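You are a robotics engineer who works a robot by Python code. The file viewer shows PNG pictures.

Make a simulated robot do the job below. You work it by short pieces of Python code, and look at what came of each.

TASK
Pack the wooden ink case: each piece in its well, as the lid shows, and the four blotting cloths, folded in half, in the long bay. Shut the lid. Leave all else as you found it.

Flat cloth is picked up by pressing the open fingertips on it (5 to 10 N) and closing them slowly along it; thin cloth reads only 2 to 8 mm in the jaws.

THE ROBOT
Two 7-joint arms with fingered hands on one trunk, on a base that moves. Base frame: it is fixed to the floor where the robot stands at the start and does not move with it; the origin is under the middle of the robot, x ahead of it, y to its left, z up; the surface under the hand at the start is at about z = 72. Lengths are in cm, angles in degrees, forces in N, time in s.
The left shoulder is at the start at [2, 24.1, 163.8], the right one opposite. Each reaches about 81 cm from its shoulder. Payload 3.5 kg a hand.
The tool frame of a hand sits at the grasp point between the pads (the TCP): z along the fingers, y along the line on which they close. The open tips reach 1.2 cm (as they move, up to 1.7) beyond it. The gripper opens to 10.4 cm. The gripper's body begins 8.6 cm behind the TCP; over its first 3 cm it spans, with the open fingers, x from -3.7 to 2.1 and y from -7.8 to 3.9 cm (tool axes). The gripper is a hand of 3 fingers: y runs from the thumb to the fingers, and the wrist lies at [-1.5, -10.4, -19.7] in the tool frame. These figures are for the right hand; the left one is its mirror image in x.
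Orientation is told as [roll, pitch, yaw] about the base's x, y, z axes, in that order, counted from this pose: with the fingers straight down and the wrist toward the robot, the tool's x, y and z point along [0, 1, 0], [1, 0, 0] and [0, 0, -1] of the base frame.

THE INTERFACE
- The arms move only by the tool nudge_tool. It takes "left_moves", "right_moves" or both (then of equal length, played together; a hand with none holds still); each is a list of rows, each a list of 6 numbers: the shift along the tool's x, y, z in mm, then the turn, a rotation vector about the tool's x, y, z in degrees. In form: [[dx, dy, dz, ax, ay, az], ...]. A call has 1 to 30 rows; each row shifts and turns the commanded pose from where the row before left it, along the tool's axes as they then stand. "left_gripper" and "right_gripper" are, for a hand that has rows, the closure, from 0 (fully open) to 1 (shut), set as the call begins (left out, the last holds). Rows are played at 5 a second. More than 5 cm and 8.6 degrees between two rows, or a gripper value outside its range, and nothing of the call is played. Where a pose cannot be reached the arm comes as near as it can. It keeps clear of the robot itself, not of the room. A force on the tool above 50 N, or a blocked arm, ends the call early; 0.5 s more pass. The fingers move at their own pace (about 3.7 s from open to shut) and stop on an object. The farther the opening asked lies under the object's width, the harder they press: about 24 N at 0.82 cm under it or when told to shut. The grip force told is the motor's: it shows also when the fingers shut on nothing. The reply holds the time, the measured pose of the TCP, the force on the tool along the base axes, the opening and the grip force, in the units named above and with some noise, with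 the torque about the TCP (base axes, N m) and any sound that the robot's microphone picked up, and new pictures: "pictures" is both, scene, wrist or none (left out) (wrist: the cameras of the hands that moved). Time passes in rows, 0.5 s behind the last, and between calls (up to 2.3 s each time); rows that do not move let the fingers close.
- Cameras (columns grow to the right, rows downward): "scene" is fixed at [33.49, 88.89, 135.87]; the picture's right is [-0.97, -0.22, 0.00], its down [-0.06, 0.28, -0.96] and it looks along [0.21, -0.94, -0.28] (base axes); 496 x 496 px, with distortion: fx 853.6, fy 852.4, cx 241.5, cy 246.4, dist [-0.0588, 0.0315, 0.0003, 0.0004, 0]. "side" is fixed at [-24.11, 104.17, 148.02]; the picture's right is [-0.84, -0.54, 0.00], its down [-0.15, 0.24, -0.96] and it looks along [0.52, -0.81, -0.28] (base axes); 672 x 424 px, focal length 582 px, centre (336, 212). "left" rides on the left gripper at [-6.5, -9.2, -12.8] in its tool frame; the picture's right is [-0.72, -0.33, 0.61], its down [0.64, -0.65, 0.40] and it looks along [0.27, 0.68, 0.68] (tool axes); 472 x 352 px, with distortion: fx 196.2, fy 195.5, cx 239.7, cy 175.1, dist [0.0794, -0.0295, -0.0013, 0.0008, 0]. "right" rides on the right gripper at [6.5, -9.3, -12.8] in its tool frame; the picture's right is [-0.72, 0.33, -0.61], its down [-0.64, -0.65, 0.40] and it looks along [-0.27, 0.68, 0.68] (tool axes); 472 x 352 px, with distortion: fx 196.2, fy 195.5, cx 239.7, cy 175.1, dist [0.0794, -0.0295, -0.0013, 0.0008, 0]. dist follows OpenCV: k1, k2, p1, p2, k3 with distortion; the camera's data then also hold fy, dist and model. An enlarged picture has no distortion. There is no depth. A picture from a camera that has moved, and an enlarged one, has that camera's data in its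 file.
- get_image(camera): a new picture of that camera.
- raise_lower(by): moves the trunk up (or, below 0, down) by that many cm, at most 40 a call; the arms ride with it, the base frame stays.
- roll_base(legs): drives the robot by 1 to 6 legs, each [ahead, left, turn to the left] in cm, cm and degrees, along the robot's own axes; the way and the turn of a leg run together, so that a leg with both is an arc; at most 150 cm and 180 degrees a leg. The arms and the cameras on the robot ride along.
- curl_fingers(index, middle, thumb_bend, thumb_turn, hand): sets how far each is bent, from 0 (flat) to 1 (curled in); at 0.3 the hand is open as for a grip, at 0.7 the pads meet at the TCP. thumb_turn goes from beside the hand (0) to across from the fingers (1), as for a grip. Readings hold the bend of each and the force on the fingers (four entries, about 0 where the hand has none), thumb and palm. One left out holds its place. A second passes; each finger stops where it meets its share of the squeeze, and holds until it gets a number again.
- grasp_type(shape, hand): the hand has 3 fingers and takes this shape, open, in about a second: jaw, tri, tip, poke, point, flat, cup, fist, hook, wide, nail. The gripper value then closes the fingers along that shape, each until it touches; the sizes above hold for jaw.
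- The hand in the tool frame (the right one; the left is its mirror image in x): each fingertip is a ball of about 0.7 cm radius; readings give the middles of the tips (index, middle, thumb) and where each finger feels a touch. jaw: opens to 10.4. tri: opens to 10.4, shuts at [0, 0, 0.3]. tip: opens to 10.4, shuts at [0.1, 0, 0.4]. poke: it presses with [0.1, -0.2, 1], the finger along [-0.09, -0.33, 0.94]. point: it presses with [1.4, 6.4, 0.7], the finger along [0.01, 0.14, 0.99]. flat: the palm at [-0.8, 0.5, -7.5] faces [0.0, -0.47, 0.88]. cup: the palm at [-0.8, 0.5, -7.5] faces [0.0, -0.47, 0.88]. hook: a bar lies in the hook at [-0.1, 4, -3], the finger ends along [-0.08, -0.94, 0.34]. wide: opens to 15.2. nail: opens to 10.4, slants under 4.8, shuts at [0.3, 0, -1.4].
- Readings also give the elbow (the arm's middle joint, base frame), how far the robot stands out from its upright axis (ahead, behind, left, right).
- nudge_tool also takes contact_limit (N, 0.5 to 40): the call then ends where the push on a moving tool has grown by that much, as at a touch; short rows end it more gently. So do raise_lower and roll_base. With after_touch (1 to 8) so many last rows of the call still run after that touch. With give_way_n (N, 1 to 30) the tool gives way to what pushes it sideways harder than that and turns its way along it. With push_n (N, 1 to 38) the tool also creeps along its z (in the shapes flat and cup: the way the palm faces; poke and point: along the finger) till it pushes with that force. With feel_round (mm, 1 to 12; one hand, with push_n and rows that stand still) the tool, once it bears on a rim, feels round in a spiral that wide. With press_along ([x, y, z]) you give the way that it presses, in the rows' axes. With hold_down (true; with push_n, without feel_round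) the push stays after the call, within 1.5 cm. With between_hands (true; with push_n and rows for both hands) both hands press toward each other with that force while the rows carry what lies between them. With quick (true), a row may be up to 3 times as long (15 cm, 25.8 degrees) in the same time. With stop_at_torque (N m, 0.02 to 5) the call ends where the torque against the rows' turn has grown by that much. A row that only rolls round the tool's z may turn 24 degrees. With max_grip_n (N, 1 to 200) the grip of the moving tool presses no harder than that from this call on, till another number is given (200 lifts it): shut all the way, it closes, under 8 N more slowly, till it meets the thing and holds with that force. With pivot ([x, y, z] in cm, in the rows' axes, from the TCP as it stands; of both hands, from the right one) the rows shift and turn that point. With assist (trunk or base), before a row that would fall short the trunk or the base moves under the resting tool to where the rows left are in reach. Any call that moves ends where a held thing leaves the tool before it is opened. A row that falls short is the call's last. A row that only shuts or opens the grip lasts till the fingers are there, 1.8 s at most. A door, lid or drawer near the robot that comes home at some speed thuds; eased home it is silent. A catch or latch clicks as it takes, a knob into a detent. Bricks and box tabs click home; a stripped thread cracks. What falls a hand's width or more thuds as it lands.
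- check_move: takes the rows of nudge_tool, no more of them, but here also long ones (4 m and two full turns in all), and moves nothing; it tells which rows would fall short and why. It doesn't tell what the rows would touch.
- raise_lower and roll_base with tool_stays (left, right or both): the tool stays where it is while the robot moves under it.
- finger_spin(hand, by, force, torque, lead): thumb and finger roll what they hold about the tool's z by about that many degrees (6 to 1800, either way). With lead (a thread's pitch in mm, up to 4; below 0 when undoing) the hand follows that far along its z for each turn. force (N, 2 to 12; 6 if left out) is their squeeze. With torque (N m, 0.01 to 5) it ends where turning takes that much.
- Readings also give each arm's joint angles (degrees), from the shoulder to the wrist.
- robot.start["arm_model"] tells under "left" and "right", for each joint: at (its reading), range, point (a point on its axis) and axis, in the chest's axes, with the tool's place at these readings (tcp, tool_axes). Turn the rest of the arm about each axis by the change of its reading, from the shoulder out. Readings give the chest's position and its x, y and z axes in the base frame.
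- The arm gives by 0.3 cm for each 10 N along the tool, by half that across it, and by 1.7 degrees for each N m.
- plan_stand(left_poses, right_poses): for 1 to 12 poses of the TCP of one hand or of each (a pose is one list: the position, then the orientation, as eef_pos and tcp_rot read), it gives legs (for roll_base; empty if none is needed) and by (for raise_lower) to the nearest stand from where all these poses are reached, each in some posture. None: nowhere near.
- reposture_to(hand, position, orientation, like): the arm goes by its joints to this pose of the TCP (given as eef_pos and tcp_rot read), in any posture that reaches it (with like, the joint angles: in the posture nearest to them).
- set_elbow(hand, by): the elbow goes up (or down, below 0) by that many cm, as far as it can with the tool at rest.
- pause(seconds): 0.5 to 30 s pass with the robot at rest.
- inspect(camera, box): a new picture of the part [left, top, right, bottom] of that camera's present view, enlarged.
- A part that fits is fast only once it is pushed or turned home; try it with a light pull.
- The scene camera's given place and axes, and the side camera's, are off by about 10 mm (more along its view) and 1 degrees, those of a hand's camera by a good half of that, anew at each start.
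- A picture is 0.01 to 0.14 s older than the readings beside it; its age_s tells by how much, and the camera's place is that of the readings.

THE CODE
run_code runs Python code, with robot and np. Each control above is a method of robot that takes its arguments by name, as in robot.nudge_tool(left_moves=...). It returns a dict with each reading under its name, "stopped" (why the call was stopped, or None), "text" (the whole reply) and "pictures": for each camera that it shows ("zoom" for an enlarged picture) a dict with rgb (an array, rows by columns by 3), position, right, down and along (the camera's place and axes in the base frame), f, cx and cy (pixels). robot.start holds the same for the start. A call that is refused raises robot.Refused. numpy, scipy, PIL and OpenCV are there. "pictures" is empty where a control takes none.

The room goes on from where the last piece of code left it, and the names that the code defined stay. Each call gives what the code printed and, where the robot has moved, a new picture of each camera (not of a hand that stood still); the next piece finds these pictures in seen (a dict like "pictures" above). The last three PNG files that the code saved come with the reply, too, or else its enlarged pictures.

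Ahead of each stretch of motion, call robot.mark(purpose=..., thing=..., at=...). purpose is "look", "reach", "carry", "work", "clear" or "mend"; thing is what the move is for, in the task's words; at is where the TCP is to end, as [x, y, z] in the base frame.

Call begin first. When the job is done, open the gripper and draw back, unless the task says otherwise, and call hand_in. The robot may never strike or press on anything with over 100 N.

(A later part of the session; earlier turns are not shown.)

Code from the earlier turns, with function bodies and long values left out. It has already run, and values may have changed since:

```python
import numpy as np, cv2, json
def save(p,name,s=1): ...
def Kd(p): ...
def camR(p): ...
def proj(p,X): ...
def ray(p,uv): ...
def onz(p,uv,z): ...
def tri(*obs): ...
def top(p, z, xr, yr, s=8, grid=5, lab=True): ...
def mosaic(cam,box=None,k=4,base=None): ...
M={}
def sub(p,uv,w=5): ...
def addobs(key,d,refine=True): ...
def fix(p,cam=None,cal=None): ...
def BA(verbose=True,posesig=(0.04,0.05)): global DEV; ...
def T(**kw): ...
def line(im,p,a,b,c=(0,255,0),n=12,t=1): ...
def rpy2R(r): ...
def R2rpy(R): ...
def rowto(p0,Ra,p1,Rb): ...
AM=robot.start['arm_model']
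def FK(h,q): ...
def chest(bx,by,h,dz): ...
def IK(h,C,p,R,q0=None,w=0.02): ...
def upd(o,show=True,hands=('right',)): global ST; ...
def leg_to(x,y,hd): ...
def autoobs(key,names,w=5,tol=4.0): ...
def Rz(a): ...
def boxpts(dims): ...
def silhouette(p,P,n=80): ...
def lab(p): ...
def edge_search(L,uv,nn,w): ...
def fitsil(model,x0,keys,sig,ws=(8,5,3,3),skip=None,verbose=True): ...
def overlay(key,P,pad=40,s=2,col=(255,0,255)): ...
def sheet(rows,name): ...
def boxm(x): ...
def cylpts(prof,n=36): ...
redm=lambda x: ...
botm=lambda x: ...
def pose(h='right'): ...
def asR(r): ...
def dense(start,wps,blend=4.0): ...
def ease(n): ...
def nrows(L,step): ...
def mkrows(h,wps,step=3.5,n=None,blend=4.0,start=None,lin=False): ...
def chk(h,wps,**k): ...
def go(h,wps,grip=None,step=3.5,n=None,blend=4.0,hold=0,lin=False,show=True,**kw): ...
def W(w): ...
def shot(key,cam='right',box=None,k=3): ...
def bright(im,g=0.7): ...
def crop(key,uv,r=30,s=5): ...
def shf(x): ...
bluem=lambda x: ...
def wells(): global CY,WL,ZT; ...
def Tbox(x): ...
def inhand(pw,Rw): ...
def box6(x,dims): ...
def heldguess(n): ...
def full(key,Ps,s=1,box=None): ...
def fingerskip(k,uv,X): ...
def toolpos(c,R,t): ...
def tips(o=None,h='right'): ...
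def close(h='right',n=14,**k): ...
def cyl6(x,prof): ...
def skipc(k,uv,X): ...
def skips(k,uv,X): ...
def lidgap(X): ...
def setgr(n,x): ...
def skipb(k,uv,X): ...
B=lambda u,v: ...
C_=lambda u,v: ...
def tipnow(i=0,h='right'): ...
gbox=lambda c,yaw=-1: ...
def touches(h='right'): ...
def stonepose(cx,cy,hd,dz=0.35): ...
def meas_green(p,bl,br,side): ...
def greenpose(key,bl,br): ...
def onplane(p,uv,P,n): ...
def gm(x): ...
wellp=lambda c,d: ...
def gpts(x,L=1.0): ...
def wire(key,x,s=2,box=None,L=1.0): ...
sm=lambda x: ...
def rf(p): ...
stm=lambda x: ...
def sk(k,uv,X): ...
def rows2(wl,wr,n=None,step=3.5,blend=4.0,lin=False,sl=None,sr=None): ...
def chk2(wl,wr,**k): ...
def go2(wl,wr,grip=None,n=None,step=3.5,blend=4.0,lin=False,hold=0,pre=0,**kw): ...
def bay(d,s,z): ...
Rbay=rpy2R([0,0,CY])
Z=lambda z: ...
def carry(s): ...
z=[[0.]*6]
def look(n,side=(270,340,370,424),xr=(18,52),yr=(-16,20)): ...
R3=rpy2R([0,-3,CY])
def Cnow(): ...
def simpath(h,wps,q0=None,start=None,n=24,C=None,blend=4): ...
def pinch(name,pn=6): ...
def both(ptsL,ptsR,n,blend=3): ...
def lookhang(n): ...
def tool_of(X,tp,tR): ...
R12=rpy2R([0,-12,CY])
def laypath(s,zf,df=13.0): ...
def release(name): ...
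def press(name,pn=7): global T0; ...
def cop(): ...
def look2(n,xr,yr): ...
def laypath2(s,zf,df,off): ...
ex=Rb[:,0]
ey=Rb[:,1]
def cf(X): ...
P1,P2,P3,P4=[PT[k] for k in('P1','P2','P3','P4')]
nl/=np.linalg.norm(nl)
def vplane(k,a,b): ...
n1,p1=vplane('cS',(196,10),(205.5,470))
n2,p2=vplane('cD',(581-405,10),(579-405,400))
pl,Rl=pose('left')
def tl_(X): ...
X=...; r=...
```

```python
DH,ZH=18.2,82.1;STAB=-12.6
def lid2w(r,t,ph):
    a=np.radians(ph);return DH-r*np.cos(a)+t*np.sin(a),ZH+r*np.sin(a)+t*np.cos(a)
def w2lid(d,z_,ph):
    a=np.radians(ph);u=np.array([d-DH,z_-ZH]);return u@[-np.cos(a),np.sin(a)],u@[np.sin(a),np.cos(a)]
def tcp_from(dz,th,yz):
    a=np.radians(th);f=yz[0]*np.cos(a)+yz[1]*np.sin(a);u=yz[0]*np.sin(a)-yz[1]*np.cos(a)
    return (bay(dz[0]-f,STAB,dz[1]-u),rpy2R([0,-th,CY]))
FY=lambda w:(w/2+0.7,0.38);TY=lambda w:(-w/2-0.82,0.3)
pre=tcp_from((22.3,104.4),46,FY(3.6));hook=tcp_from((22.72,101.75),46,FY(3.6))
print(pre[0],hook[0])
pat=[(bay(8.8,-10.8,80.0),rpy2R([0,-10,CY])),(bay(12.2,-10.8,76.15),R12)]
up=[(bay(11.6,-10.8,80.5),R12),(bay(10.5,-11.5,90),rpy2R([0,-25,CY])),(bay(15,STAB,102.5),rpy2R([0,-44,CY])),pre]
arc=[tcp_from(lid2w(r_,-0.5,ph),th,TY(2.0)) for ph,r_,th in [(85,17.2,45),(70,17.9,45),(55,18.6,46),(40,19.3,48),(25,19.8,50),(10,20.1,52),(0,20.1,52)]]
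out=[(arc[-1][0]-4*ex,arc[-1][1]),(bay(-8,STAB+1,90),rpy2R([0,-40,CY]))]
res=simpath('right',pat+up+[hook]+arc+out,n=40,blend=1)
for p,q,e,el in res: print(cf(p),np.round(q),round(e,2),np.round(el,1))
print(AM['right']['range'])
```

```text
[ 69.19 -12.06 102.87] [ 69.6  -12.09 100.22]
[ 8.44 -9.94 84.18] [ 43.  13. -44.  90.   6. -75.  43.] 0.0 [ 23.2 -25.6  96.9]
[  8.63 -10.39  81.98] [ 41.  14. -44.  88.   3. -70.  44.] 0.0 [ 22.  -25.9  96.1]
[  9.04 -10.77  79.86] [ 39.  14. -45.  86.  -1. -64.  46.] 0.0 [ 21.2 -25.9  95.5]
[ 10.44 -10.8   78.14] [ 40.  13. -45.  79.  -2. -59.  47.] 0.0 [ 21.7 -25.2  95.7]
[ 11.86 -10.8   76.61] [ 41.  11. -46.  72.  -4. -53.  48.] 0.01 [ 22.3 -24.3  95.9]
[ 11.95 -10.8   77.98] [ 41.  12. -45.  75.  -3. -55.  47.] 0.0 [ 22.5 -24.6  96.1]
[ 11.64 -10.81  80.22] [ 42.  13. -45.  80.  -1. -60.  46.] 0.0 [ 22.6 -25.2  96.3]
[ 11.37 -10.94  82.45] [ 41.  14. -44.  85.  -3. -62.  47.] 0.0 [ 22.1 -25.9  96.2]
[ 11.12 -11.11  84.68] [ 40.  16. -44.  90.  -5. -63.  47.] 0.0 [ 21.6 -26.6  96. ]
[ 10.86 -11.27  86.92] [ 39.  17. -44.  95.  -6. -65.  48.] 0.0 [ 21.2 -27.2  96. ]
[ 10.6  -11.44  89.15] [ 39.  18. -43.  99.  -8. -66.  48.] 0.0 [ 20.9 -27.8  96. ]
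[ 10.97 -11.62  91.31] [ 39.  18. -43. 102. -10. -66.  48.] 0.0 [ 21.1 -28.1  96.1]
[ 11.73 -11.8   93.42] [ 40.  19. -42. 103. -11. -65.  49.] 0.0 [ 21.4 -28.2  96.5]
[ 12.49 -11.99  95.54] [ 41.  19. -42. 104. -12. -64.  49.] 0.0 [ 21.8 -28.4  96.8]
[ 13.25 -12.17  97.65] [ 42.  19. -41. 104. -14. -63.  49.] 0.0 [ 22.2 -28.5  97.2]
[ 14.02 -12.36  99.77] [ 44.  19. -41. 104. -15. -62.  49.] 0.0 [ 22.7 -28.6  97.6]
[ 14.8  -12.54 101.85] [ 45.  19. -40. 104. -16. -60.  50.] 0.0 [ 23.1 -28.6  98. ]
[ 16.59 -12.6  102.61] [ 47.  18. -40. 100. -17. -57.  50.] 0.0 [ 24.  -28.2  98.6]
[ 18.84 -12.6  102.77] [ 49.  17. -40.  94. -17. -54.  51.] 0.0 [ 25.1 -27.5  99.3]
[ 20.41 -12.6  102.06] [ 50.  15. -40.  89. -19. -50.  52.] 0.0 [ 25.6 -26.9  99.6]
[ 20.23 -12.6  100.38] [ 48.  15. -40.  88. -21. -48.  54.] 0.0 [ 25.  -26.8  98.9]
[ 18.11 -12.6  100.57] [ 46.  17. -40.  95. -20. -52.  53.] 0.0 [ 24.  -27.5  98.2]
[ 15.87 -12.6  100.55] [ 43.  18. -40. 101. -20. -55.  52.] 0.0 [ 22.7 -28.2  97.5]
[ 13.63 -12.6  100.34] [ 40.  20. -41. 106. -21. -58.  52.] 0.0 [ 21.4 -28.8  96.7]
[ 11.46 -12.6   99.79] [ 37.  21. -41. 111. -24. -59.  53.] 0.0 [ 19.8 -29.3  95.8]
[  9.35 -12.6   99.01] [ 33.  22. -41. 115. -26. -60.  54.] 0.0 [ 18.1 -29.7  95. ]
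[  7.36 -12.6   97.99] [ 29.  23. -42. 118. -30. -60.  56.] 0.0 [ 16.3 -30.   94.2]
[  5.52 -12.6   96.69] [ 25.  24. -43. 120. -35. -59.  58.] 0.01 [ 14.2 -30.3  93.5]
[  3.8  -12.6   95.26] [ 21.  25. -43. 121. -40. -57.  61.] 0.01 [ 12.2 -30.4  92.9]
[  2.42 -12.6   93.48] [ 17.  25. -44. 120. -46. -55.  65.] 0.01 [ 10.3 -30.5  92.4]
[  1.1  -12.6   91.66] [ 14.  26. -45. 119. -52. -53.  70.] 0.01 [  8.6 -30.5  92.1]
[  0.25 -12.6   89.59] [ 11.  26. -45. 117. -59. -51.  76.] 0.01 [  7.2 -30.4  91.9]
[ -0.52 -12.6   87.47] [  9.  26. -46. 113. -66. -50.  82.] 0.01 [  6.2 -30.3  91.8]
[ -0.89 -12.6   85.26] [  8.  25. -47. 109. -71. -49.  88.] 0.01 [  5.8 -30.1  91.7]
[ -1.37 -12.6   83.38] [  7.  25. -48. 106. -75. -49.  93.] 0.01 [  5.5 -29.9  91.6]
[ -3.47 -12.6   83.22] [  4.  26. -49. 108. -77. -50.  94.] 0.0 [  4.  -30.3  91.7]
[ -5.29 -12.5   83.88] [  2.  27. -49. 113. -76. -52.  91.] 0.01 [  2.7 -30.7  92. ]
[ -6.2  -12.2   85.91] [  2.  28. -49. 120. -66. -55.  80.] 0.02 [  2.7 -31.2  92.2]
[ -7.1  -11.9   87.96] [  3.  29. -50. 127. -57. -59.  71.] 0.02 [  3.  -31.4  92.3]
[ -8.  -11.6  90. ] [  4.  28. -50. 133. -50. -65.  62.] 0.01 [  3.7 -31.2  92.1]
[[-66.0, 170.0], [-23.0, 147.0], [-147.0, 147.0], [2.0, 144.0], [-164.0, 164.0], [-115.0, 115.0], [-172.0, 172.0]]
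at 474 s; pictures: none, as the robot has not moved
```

```python
STAB=-12.2
def tcp_from(dz,th,yz,dyaw=0):
    R=rpy2R([0,-th,CY+dyaw]);return (bay(dz[0],STAB,dz[1])-R@np.array([0,yz[0],yz[1]]),R)
pre=tcp_from((22.3,104.4),46,FY(3.6));hook=tcp_from((22.72,101.75),46,FY(3.6))
up=[(bay(11.6,-10.8,80.5),R12),(bay(10.5,-11.3,90),rpy2R([0,-25,CY])),(bay(15,STAB,102.5),rpy2R([0,-44,CY])),pre]
for Y in(-10,-16):
    arc=[tcp_from(lid2w(r_,-0.5,ph),th,TY(2.0),Y*k) for ph,r_,th,k in [(85,17.2,45,0.1),(70,17.9,45,0.35),(55,18.6,46,0.6),(40,19.3,48,0.8),(25,19.8,50,1),(10,20.1,52,1),(0,20.1,52,1)]]
    out=[(arc[-1][0]-4*ex,arc[-1][1]),(bay(-7,STAB+4,90),rpy2R([0,-35,CY+Y]))]
    res=simpath('right',pat+up+[hook]+arc+out,n=40,blend=1)
    for p,q,e,el in res[20::2]+res[-1:]: print(cf(p),np.round(q),round(e,2),np.round(el,1))
    print()
wl=[(bay(4,10.5,88),R3),(np.array([40,20,89.]),Rbay),(np.array([36,24,88.]),Rbay)]
chk2(wl,pat+up[:1],n=14,blend=1.0)
```

```text
[ 19.79 -12.21 100.35] [ 48.  15. -41.  89. -22. -49.  54.] 0.0 [ 24.9 -26.6  98.7]
[ 15.27 -12.24 100.5 ] [ 43.  17. -41. 101. -23. -58.  53.] 0.0 [ 22.6 -27.4  97. ]
[ 10.84 -12.28  99.56] [ 36.  17. -42. 111. -30. -64.  54.] 0.0 [ 19.8 -27.5  95.1]
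[  6.78 -12.32  97.58] [ 29.  18. -44. 116. -39. -67.  58.] 0.01 [ 16.4 -27.5  93.3]
[  3.32 -12.34  94.68] [ 21.  19. -47. 118. -50. -67.  64.] 0.01 [ 12.8 -27.6  92. ]
[  0.74 -12.36  90.95] [ 16.  20. -50. 115. -61. -66.  73.] 0.01 [  9.8 -27.7  91.3]
[ -0.75 -12.35  86.66] [ 13.  21. -53. 109. -70. -64.  84.] 0.01 [  8.1 -27.9  91.1]
[ -2.13 -12.35  83.22] [ 11.  21. -55. 103. -75. -64.  92.] 0.0 [  7.  -27.8  91. ]
[ -5.41 -11.54  84.54] [  7.  22. -56. 112. -73. -68.  85.] 0.01 [  5.1 -27.9  90.9]
[-6.47 -9.31 88.18] [  8.  17. -55. 123. -59. -75.  66.] 0.01 [  6.1 -25.7  90.3]
[-7.  -8.2 90. ] [ 10.  13. -54. 127. -53. -80.  57.] 0.01 [  7.1 -23.9  90.1]

[ 19.78 -12.21 100.35] [ 48.  15. -41.  89. -22. -50.  54.] 0.0 [ 24.9 -26.5  98.7]
[ 15.26 -12.26 100.5 ] [ 43.  16. -41. 101. -25. -59.  53.] 0.0 [ 22.7 -26.9  96.9]
[ 10.83 -12.33  99.56] [ 36.  16. -42. 110. -33. -67.  55.] 0.0 [ 20.  -26.6  94.9]
[  6.76 -12.39  97.58] [ 29.  16. -45. 115. -43. -71.  58.] 0.01 [ 16.8 -26.2  93.1]
[  3.3  -12.43  94.68] [ 22.  16. -48. 116. -54. -72.  65.] 0.01 [ 13.4 -26.   91.8]
[  0.72 -12.46  90.96] [ 17.  16. -52. 113. -64. -73.  74.] 0.01 [ 10.7 -25.9  91. ]
[ -0.77 -12.44  86.66] [ 14.  17. -55. 106. -72. -72.  84.] 0.01 [  9.1 -26.2  90.8]
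[ -2.15 -12.44  83.22] [ 13.  18. -57. 101. -76. -72.  91.] 0.0 [  8.1 -26.1  90.6]
[ -5.43 -11.61  84.54] [  9.  18. -58. 109. -74. -75.  84.] 0.01 [  6.1 -26.2  90.5]
[-6.48 -9.34 88.18] [ 10.  13. -56. 120. -62. -81.  67.] 0.01 [  6.9 -23.7  90. ]
[-7.  -8.2 90. ] [ 11.   9. -55. 123. -58. -85.  59.] 0.01 [  7.7 -21.8  89.9]

14 left hand would fall short: row 12, 13, 14 (row 12: joint 4 at its end (1 is at the shoulder); short by 1.7 cm and 0.0 degrees; the last pose is in reach with the trunk moved by 5.0 cm; with assist the robot looks for a place from which the rows are in reach)
left fingertips at the last pose, as now bent (base frame): [[37.5, 23.2, 87.7], [37.5, 24.9, 87.7], [34.4, 24.0, 87.8]]
right fingertips at the last pose, as now bent (base frame): [[62.3, -9.2, 80.5], [62.1, -10.9, 80.5], [59.2, -9.6, 79.9]]
at 474 s; pictures: scene, side
```

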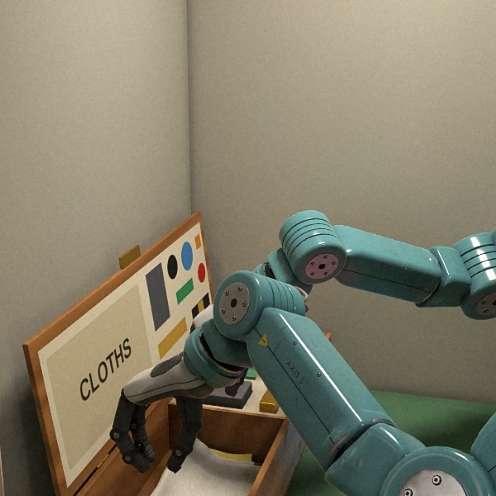

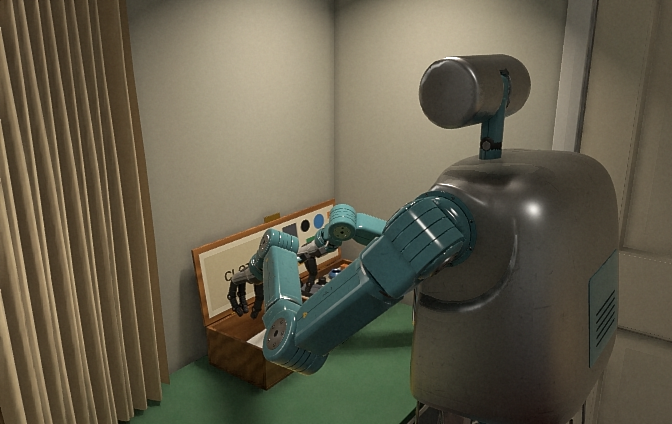

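```python
Rpk=rpy2R([0,-10,-10])
wl=[(bay(-2,12,87),R3),(np.array([41,19,85.5]),rpy2R([0,-7,-7])),(np.array([39,23,81.]),Rpk)]
# right: eased stroke down onto the corner, then eased lift
ra=mkrows('right',pat,n=9,blend=1.5);rb=mkrows('right',[(bay(11.7,-10.8,80.5),R12),(bay(10.9,-11.1,86),rpy2R([0,-19,CY]))],n=7,blend=2,start=pat[-1])
rr=ra+z+rb;rl=mkrows('left',wl,n=len(rr),blend=4)
t=robot.check_move(left_moves=rl,right_moves=rr)['text'];print(t)
if 'every row' in t:
    robot.mark(purpose='work',thing='white blotting cloth',at=[float(v) for v in pat[-1][0]])
    o=robot.nudge_tool(left_moves=rl,right_moves=rr);upd(o,True,('left','right'))
    shot('right208','right',None,2);shot('scene208','scene',[130,380,300,496],5);shot('s208z','side',[200,260,370,400],4)
    sheet([[bright(M['right208']['rgb'])]],'a.png');sheet([[bright(M['scene208']['rgb']),bright(M['s208z']['rgb'])]],'b.png')
```

```text
every row is in reach
left fingertips at the last pose, as now bent (base frame): [[40.5, 22.1, 80.9], [40.7, 23.8, 80.9], [37.5, 23.3, 80.5]]
right fingertips at the last pose, as now bent (base frame): [[61.5, -9.4, 86.2], [61.4, -11.1, 86.2], [58.5, -9.8, 85.3]]
t 477.9 stopped None
left [38.97, 23.02, 81.04] [0.1, -9.8, -10.1] F [0.2, 0.2, 0.5] T [-0.03, 0.06, 0.01] w 1.56 g 0.1 elbow [10.8, 50.5, 98.7] q [3.1, 49.2, -39.0, 135.3, -5.4, -66.6, 57.3]
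right [59.97, -10.0, 86.06] [-0.1, -18.9, -3.5] F [0.4, 0.1, 0.8] T [-0.03, 0.15, -0.01] w 1.5 g 0.1 elbow [21.6, -26.9, 96.1] q [40.1, 16.1, -43.7, 93.0, -4.9, -64.8, 47.0]
at 478 s; pictures: scene, right, left, side, a.png, b.png
```

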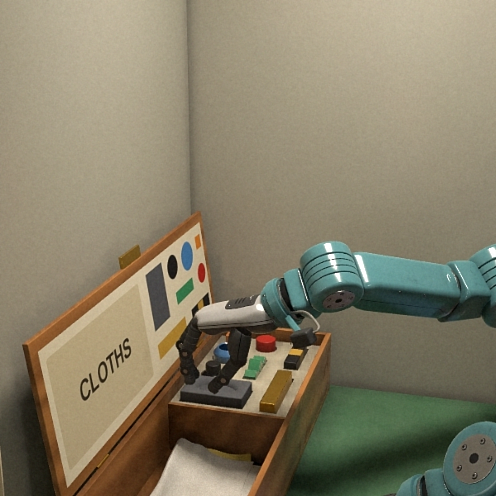

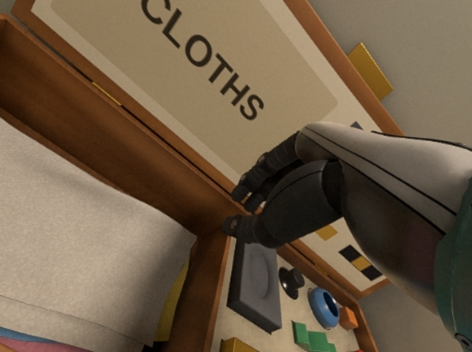

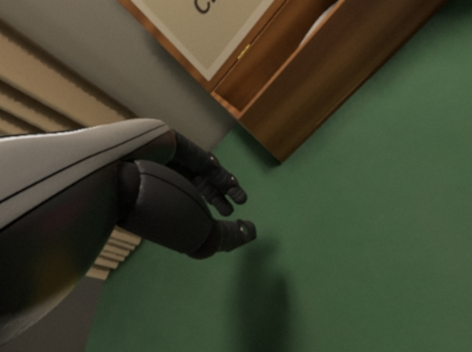

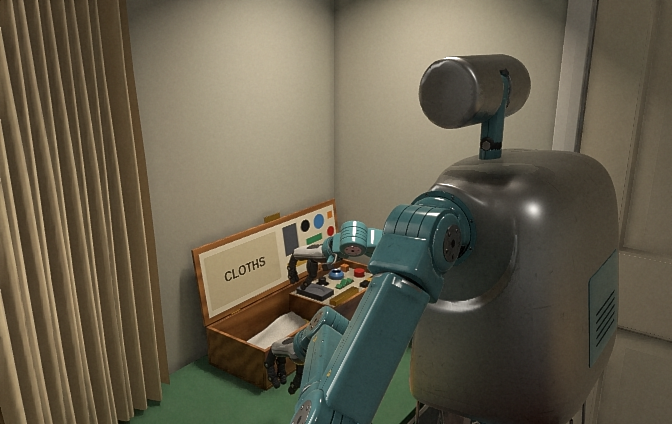

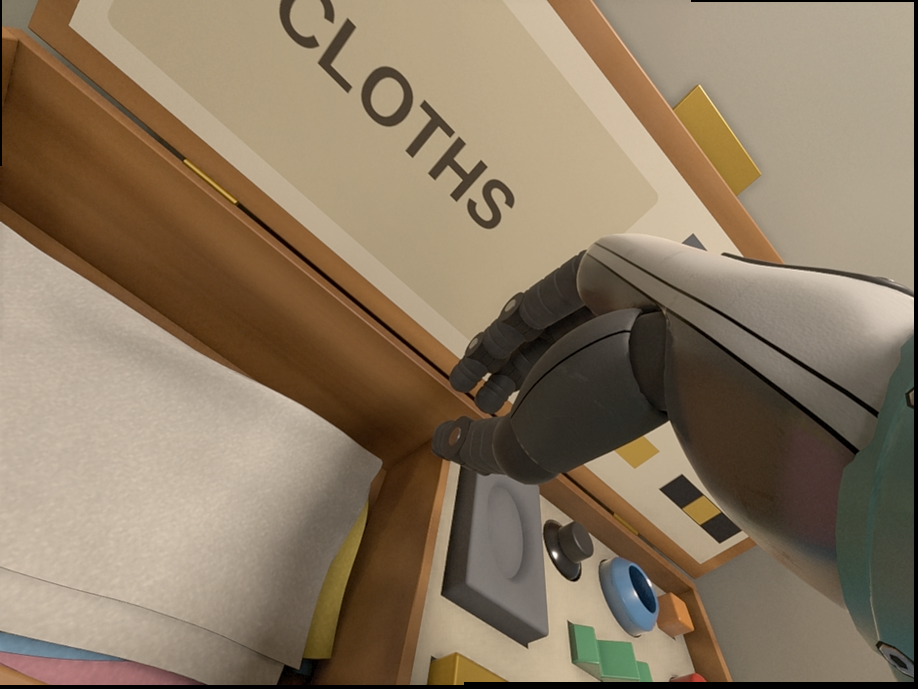

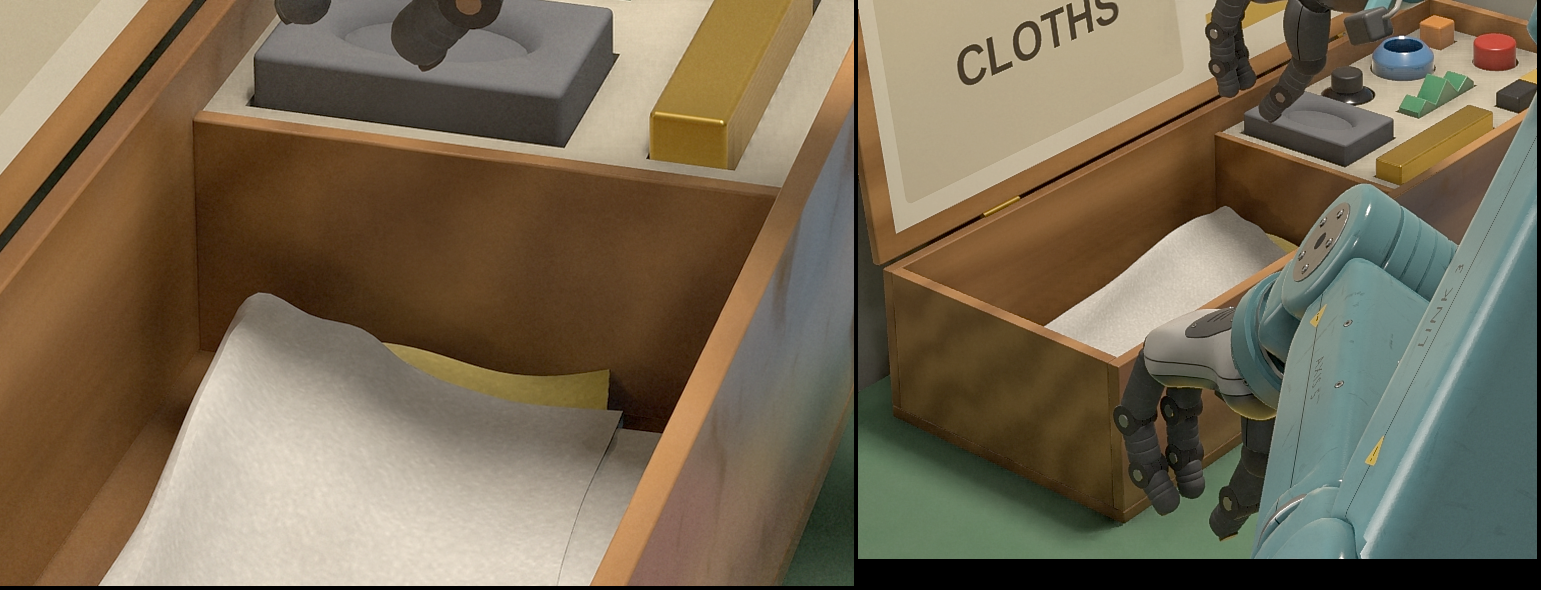

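```python
wp=[(bay(13.6,STAB,102.6),rpy2R([0,-44,CY])),pre]
t=chk('right',wp,blend=4)
robot.mark(purpose='reach',thing='lid',at=[float(v) for v in hook[0]])
o=go('right',wp,grip=W(3.6),blend=4);tips(o,'right')
def looklid(n,sb=[100,200,260,330],db=[245,175,335,245]):
    shot('right%d'%n,'right',None,2);shot('scene%d'%n,'scene',sb,6);shot('side%d'%n,'side',db,6)
    sheet([[bright(M['right%d'%n]['rgb'])]],'a.png');sheet([[bright(M['scene%d'%n]['rgb']),bright(M['side%d'%n]['rgb'])]],'b.png')
looklid(209)
```

```text
9 every row is in reach
right fingertips at the last pose, as now bent (base frame): [[70.5, -11.1, 103.7], [70.4, -12.8, 103.7], [68.3, -11.5, 101.5]]
t 480.0 stopped None
right [69.15, -11.62, 102.88] [0.0, -46.0, -3.9] F [0.9, 1.8, 2.3] T [-0.15, 0.41, -0.25] w 3.43 g 0.0 elbow [25.9, -26.7, 99.8] q [50.9, 14.9, -40.4, 90.2, -18.8, -51.7, 52.0]
[[0.61, 2.59, 0.33], [-1.11, 2.52, 0.49], [-0.02, -2.62, 0.28]] [0.0, 0.0, 0.0, 0.0, 0.0, 0.0] None [0.56, 0.56, 0.57, 1.0]
at 480 s; pictures: scene, right, side, a.png, b.png
```

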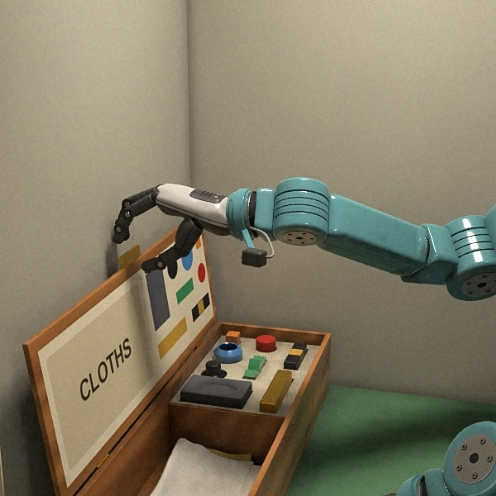

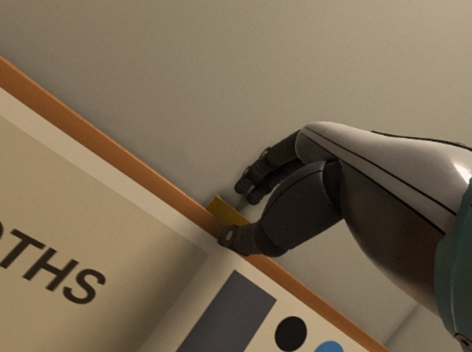

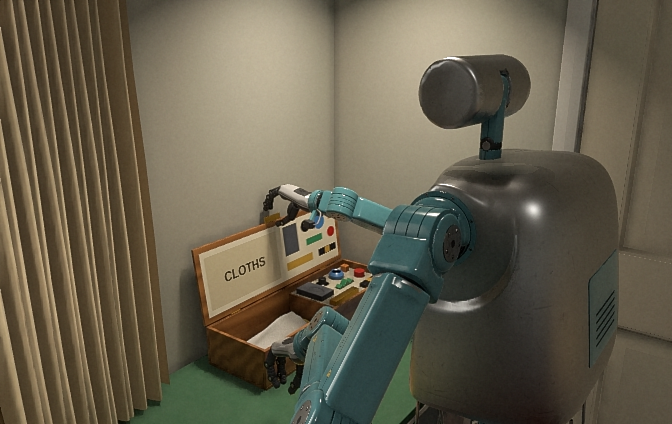

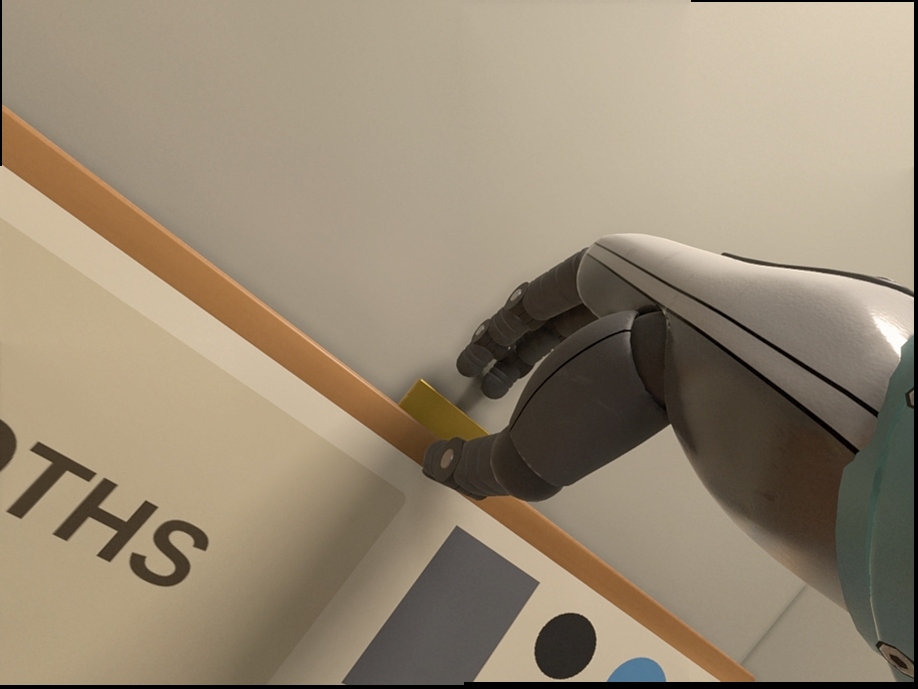

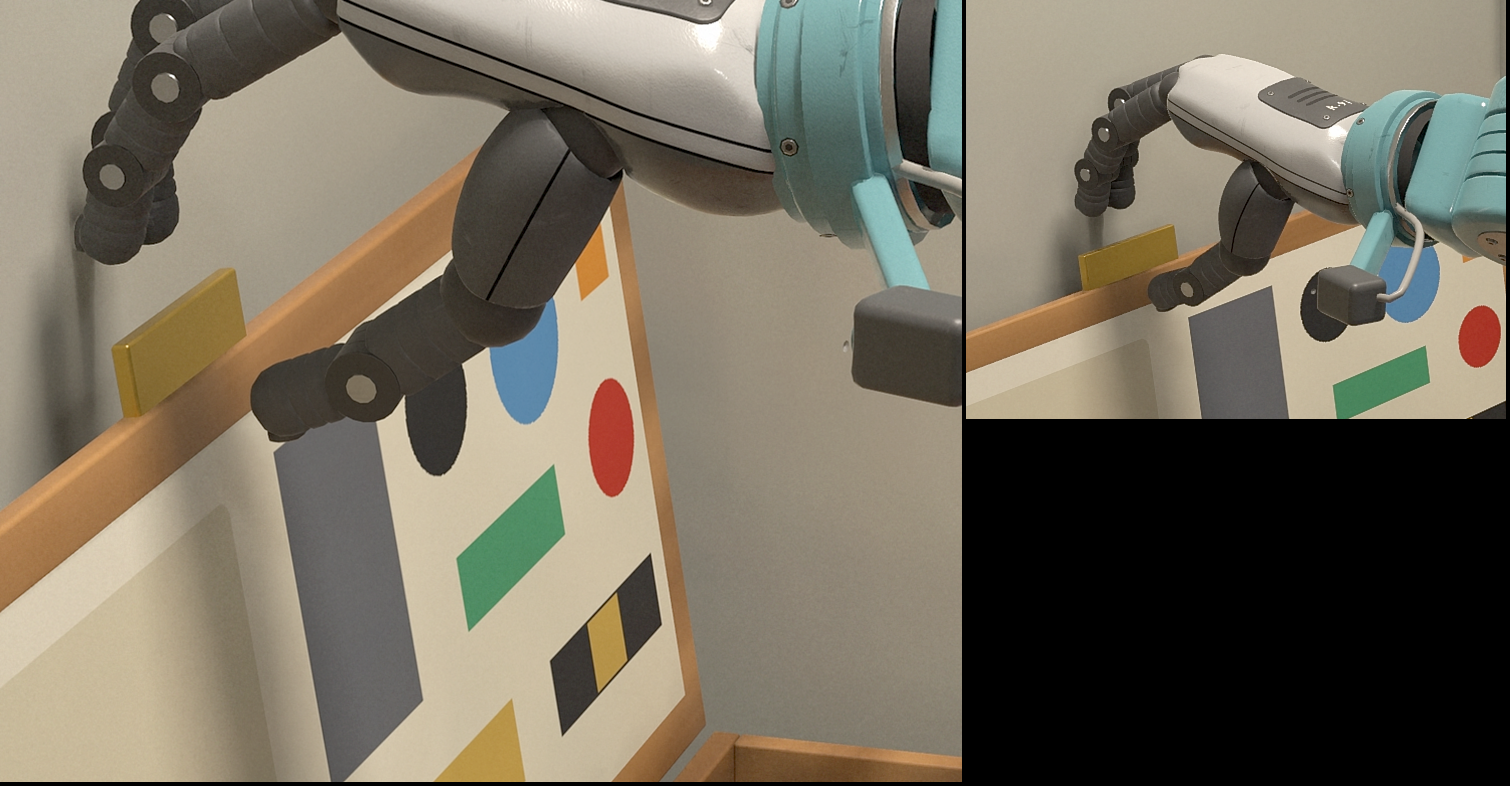

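```python
pr,Rr=pose('right')
for k,v in zip(('idx','mid','thumb'),[[0.61,2.59,0.33],[-1.11,2.52,0.49],[-0.02,-2.62,0.28]]): print(k,cf(pr+Rr@np.array(v)))
X,r=T(scene209=(112,233),side209=(1091-966,201),right209=(474,360));print('idx tip seen',cf(X),r)
X,r=T(scene209=(150,215),side209=(1123-966,195),right209=(496,384));print('mid tip seen',cf(X),r)
X,r=T(scene209=(128,346),side209=(1084-966,257),right209=(421,380));print('tab TL inner',cf(X),r)
X,r=T(scene209=(111,176),side209=(1085-966,175));print('idx DIP cap',cf(X),r)
for d_ in (21.65,21.75,21.85):print(d_,proj(fix(M['scene209']),bay(d_,-9.9,102.33)))
n3,p3=vplane('right209',(806,585),(742,663))
for zz in(101,104):
    for (na,pa) in((n1,p1),(n2,p2)):
        A=np.array([na[:2],n3[:2]]);b=np.array([na@pa-na[2]*zz,n3@p3-n3[2]*zz]);xy=np.linalg.solve(A,b);print('corner',xy,cf([*xy,zz]))
```

```text
idx [ 22.27 -11.57 104.51]
mid [ 22.32 -13.29 104.35]
thumb [ 18.61 -12.17 100.8 ]
idx tip seen [ 22.29 -11.56 104.5 ] [0.09 0.11 0.2 ]
mid tip seen [ 22.11 -13.3  104.38] [0.08 0.1  0.11]
tab TL inner [ 21.4  -10.02 102.39] [0.03 0.05 0.02]
idx DIP cap [ 21.91 -10.77 105.89] [0.04 0.04]
21.65 [113.72 350.42]
21.75 [109.37 350.04]
21.85 [105.03 349.65]
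corner [ 71.02 -44.71] [ 24.16 -45.07 101.  ]
corner [ 70.34 -43.14] [ 23.38 -43.55 101.  ]
corner [ 71.02 -44.71] [ 24.16 -45.07 104.  ]
corner [ 70.37 -43.2 ] [ 23.41 -43.6  104.  ]
at 480 s; pictures: none, as the robot has not moved
```

```python
FY2=(2.56,0.4)
h0=tcp_from((22.58,103.2),46,FY2);hook=tcp_from((22.58,101.65),46,FY2)
a1=tcp_from(lid2w(19.8,1.38,95),45,FY2);a2=tcp_from(lid2w(19.8,1.38,90.5),43,FY2)
print(w2lid(22.58,101.65,98))
for P_,ph in((hook,98),(a1,95),(a2,90.5)):
    c=cf(P_[0]+P_[1]@np.array([0,-2.62,0.28]));print('thumb r,t',np.round(w2lid(c[0],c[2],ph),2))
robot.mark(purpose='work',thing='lid',at=[float(v) for v in a2[0]])
o=go('right',[h0,hook,a1,a2],n=12,blend=0.4,contact_limit=6);tips(o,'right')
looklid(210)
```

```text
(np.float64(19.969318926102797), np.float64(1.6165400173187976))
thumb r,t [15.85 -1.52]
thumb r,t [15.91 -2.04]
thumb r,t [16.32 -2.46]
t 482.9 stopped None
right [66.6, -11.51, 100.42] [0.0, -43.1, -3.4] F [2.6, 1.1, 2.5] T [-0.09, 0.5, -0.16] w 3.57 g 0.1 elbow [24.2, -27.4, 98.3] q [46.6, 16.4, -40.3, 95.5, -17.6, -54.5, 50.7]
[[0.6, 2.37, 0.25], [-1.11, 2.52, 0.49], [-0.02, -2.62, 0.28]] [0.7, 0.0, 0.0, 0.1, 0.0, 0.0] [[0.68, 2.37, -0.8], None, None] [0.57, 0.56, 0.56, 1.0]
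at 483 s; pictures: scene, right, side, a.png, b.png
```

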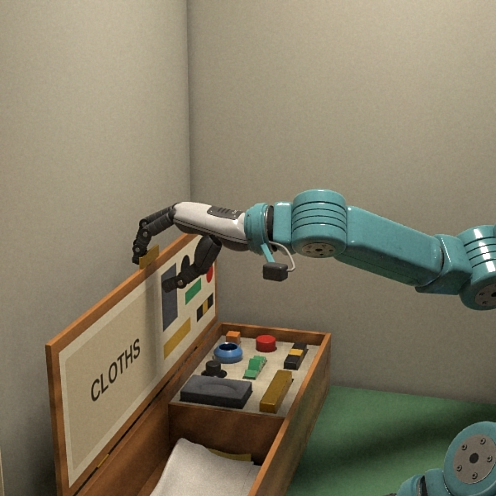

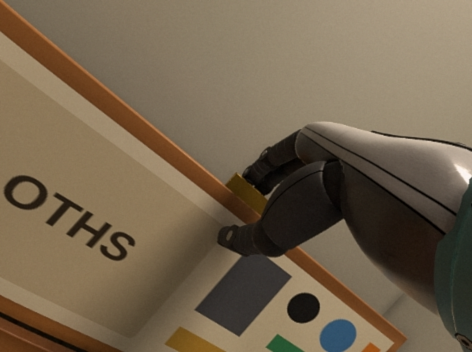

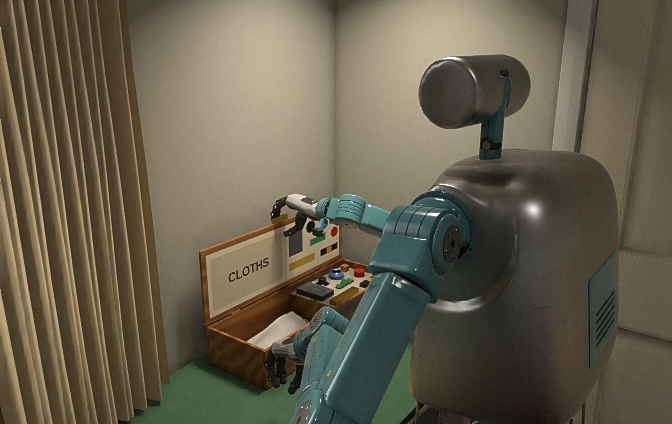

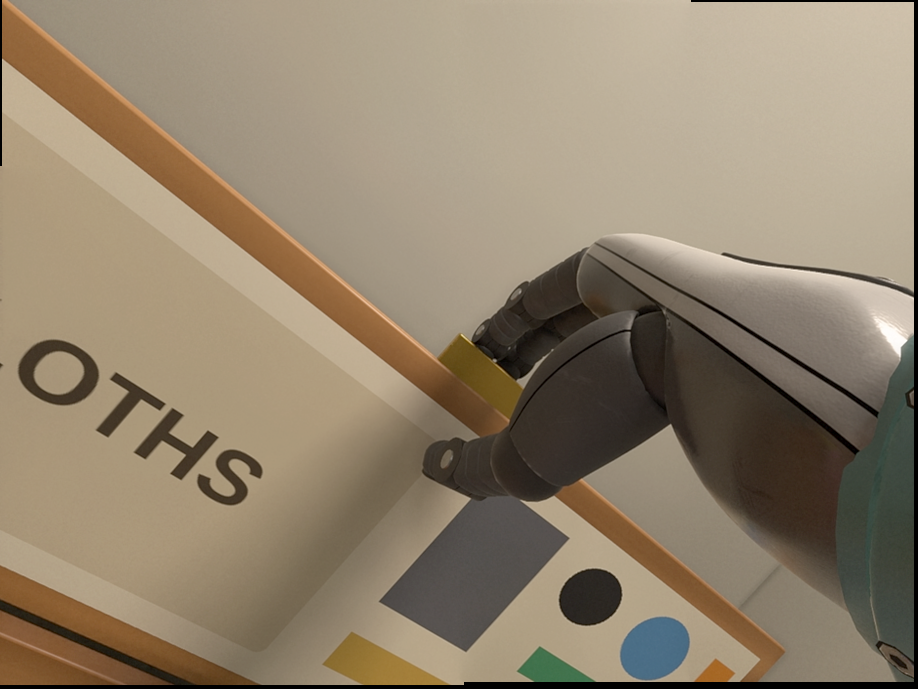

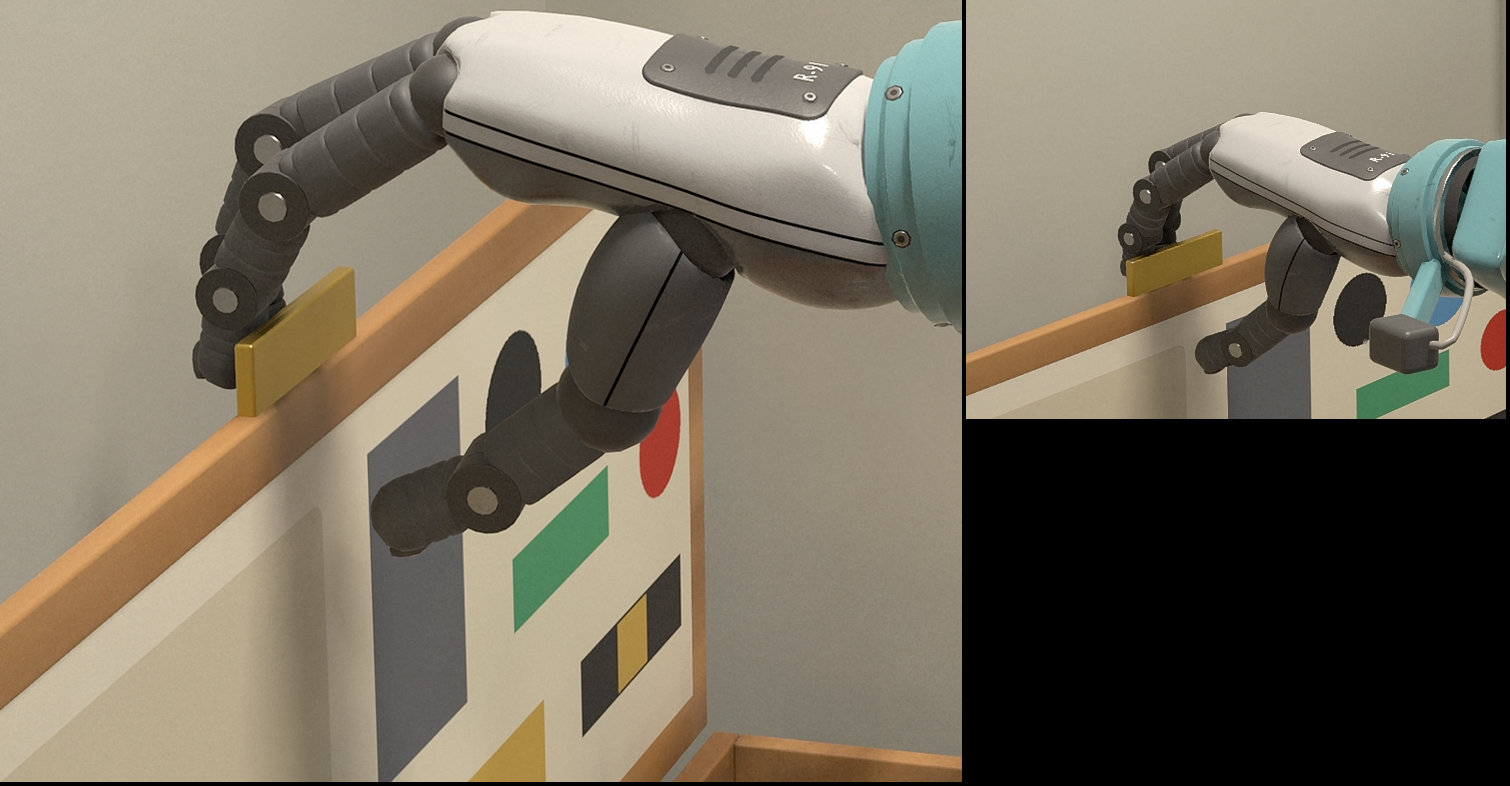

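```python
X,r=T(scene210=(251,346),side210=(1133-966,262),right210=(461,334));c=cf(X);print(c,r,np.hypot(c[0]-DH,c[2]-ZH),np.degrees(np.arctan2(c[2]-ZH,DH-c[0])))
phs=np.array([88,85,78,70,62,55,47,40,32,25,17,10.])
def cage(ph,dt=0):
    r_=np.interp(ph,[0,10,25,40,55,70,85,90],[19.05,19.25,19.3,19.3,19.1,18.8,18.5,18.35])
    th=np.interp(ph,[0,10,25,40,55,70,85,90],[52,52,50,48,46,44,43,43]);Y=np.interp(ph,[0,25,40,55,70,85,90],[-11,-11,-9,-6.5,-4,-1,0])
    return tcp_from(lid2w(r_,0.4+dt,ph),th,(-0.05,0.33),Y)
wp=[cage(p) for p in phs]
print(cf(pose('right')[0]),cf(wp[0][0]))
for p,q,e,el in simpath('right',wp,n=6,blend=1): print(cf(p),np.round(q),round(e,2),np.round(el,1))
t=chk('right',wp,n=22,blend=1.5)
if 'every row' in t:
    robot.mark(purpose='work',thing='lid',at=[float(v) for v in cage(0)[0]])
    o=go('right',wp,grip=W(1.8),n=22,blend=1.5);tips(o,'right')
    looklid(211,[220,320,380,450],[300,270,400,350])
```

```text
[ 18.53  -9.99 102.68] [0.01 0.01 0.01] 20.582645602545863 90.91865825930547
[ 17.68 -12.21 100.42] [ 17.77 -12.2  100.79]
[ 13.77 -12.19 100.54] [ 41.  17. -41. 105. -23. -62.  52.] 0.01 [ 22.1 -27.3  96.6]
[  9.56 -12.18  99.31] [ 34.  17. -42. 113. -31. -66.  54.] 0.01 [ 19.1 -27.3  94.6]
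[  5.78 -12.17  97.1 ] [ 27.  18. -45. 117. -41. -68.  58.] 0.01 [ 15.7 -27.3  92.9]
[  2.67 -12.16  94.02] [ 21.  19. -48. 118. -52. -68.  65.] 0.01 [ 12.4 -27.3  91.8]
[  0.42 -12.16  90.26] [ 16.  20. -51. 114. -62. -67.  75.] 0.01 [  9.8 -27.4  91.2]
[ -0.91 -12.16  86.08] [ 13.  20. -54. 107. -71. -66.  86.] 0.02 [  8.4 -27.6  91. ]
22 every row is in reach
right fingertips at the last pose, as now bent (base frame): [[49.8, -10.1, 87.8], [49.5, -11.8, 87.8], [46.7, -9.9, 83.9]]
t 485.9 stopped stopped in row 12 (right hand): the held thing left the tool; the commanded pose is now the measured one
right [54.05, -10.72, 96.55] [0.0, -47.1, -11.5] F [0.7, 1.9, 2.0] T [-0.09, 0.47, -0.29] w 1.94 g 0.0 elbow [15.0, -27.5, 92.8] q [26.0, 18.5, -45.7, 117.8, -43.1, -68.2, 59.9]
time: 485.9
left_eef_pos: [38.96, 23.02, 81.05]
left_tcp_rot: [0.1, -9.8, -10.1]
left_ft_force: [0.3, 0.0, 0.6]
left_ft_torque: [-0.01, 0.08, 0.03]
left_gripper_width: 1.56
left_grip_force: 0.1
left_shape: jaw
left_bend: [0.63, 0.64, 0.64, 1.0]
left_finger forces: [0.1, 0.1, 0.0, 0.0, 0.0, 0.0]
left_fingertips: [[-0.54, 1.54, 0.37], [1.05, 1.44, 0.34], [0.01, -1.64, 0.27]]
left_joint angles: [3.1, 49.2, -39.0, 135.3, -5.4, -66.5, 57.3]
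left_elbow: [10.8, 50.5, 98.7]
right_eef_pos: [54.05, -10.72, 96.55]
right_tcp_rot: [0.0, -47.1, -11.5]
right_ft_force: [0.7, 1.9, 2.0]
right_ft_torque: [-0.09, 0.47, -0.29]
right_gripper_width: 1.94
right_grip_force: 0.0
right_shape: jaw
right_bend: [0.64, 0.63, 0.63, 1.0]
right_finger forces: [0.1, 0.0, 0.0, 0.0, 0.9, 0.1]
right_fingertips: [[0.54, 1.65, 0.41], [-1.11, 1.62, 0.34], [-0.1, -2.07, 0.23]]
right_touch: [-, -, [-0.04, -1.51, 0.37]]
right_joint angles: [26.0, 18.5, -45.7, 117.8, -43.1, -68.2, 59.9]
right_elbow: [15.0, -27.5, 92.8]
right joints allow a turn about the tool's z of: [50.0, -320.0]
trunk travel left (down, up): [-29.6, 45.8]
robot x, y, heading: [-0.08, 5.39, -4.7]
stands out: [58.0, 24.0, 53.0, 39.0]
chest position: [4.5, 5.17, 120.17]
chest axes: [[0.9881, -0.0814, -0.1308], [0.0821, 0.9966, 0.0], [0.1304, -0.0107, 0.9914]]
stops so far: 1
stopped in row 12 (right hand): the held thing left the tool; the commanded pose is now the measured one
[[0.54, 1.65, 0.41], [-1.11, 1.62, 0.34], [-0.1, -2.07, 0.23]] [0.1, 0.0, 0.0, 0.0, 0.9, 0.1] [None, None, [-0.04, -1.51, 0.37]] [0.64, 0.63, 0.63, 1.0]
at 486 s; pictures: scene, right, side, a.png, b.png
```

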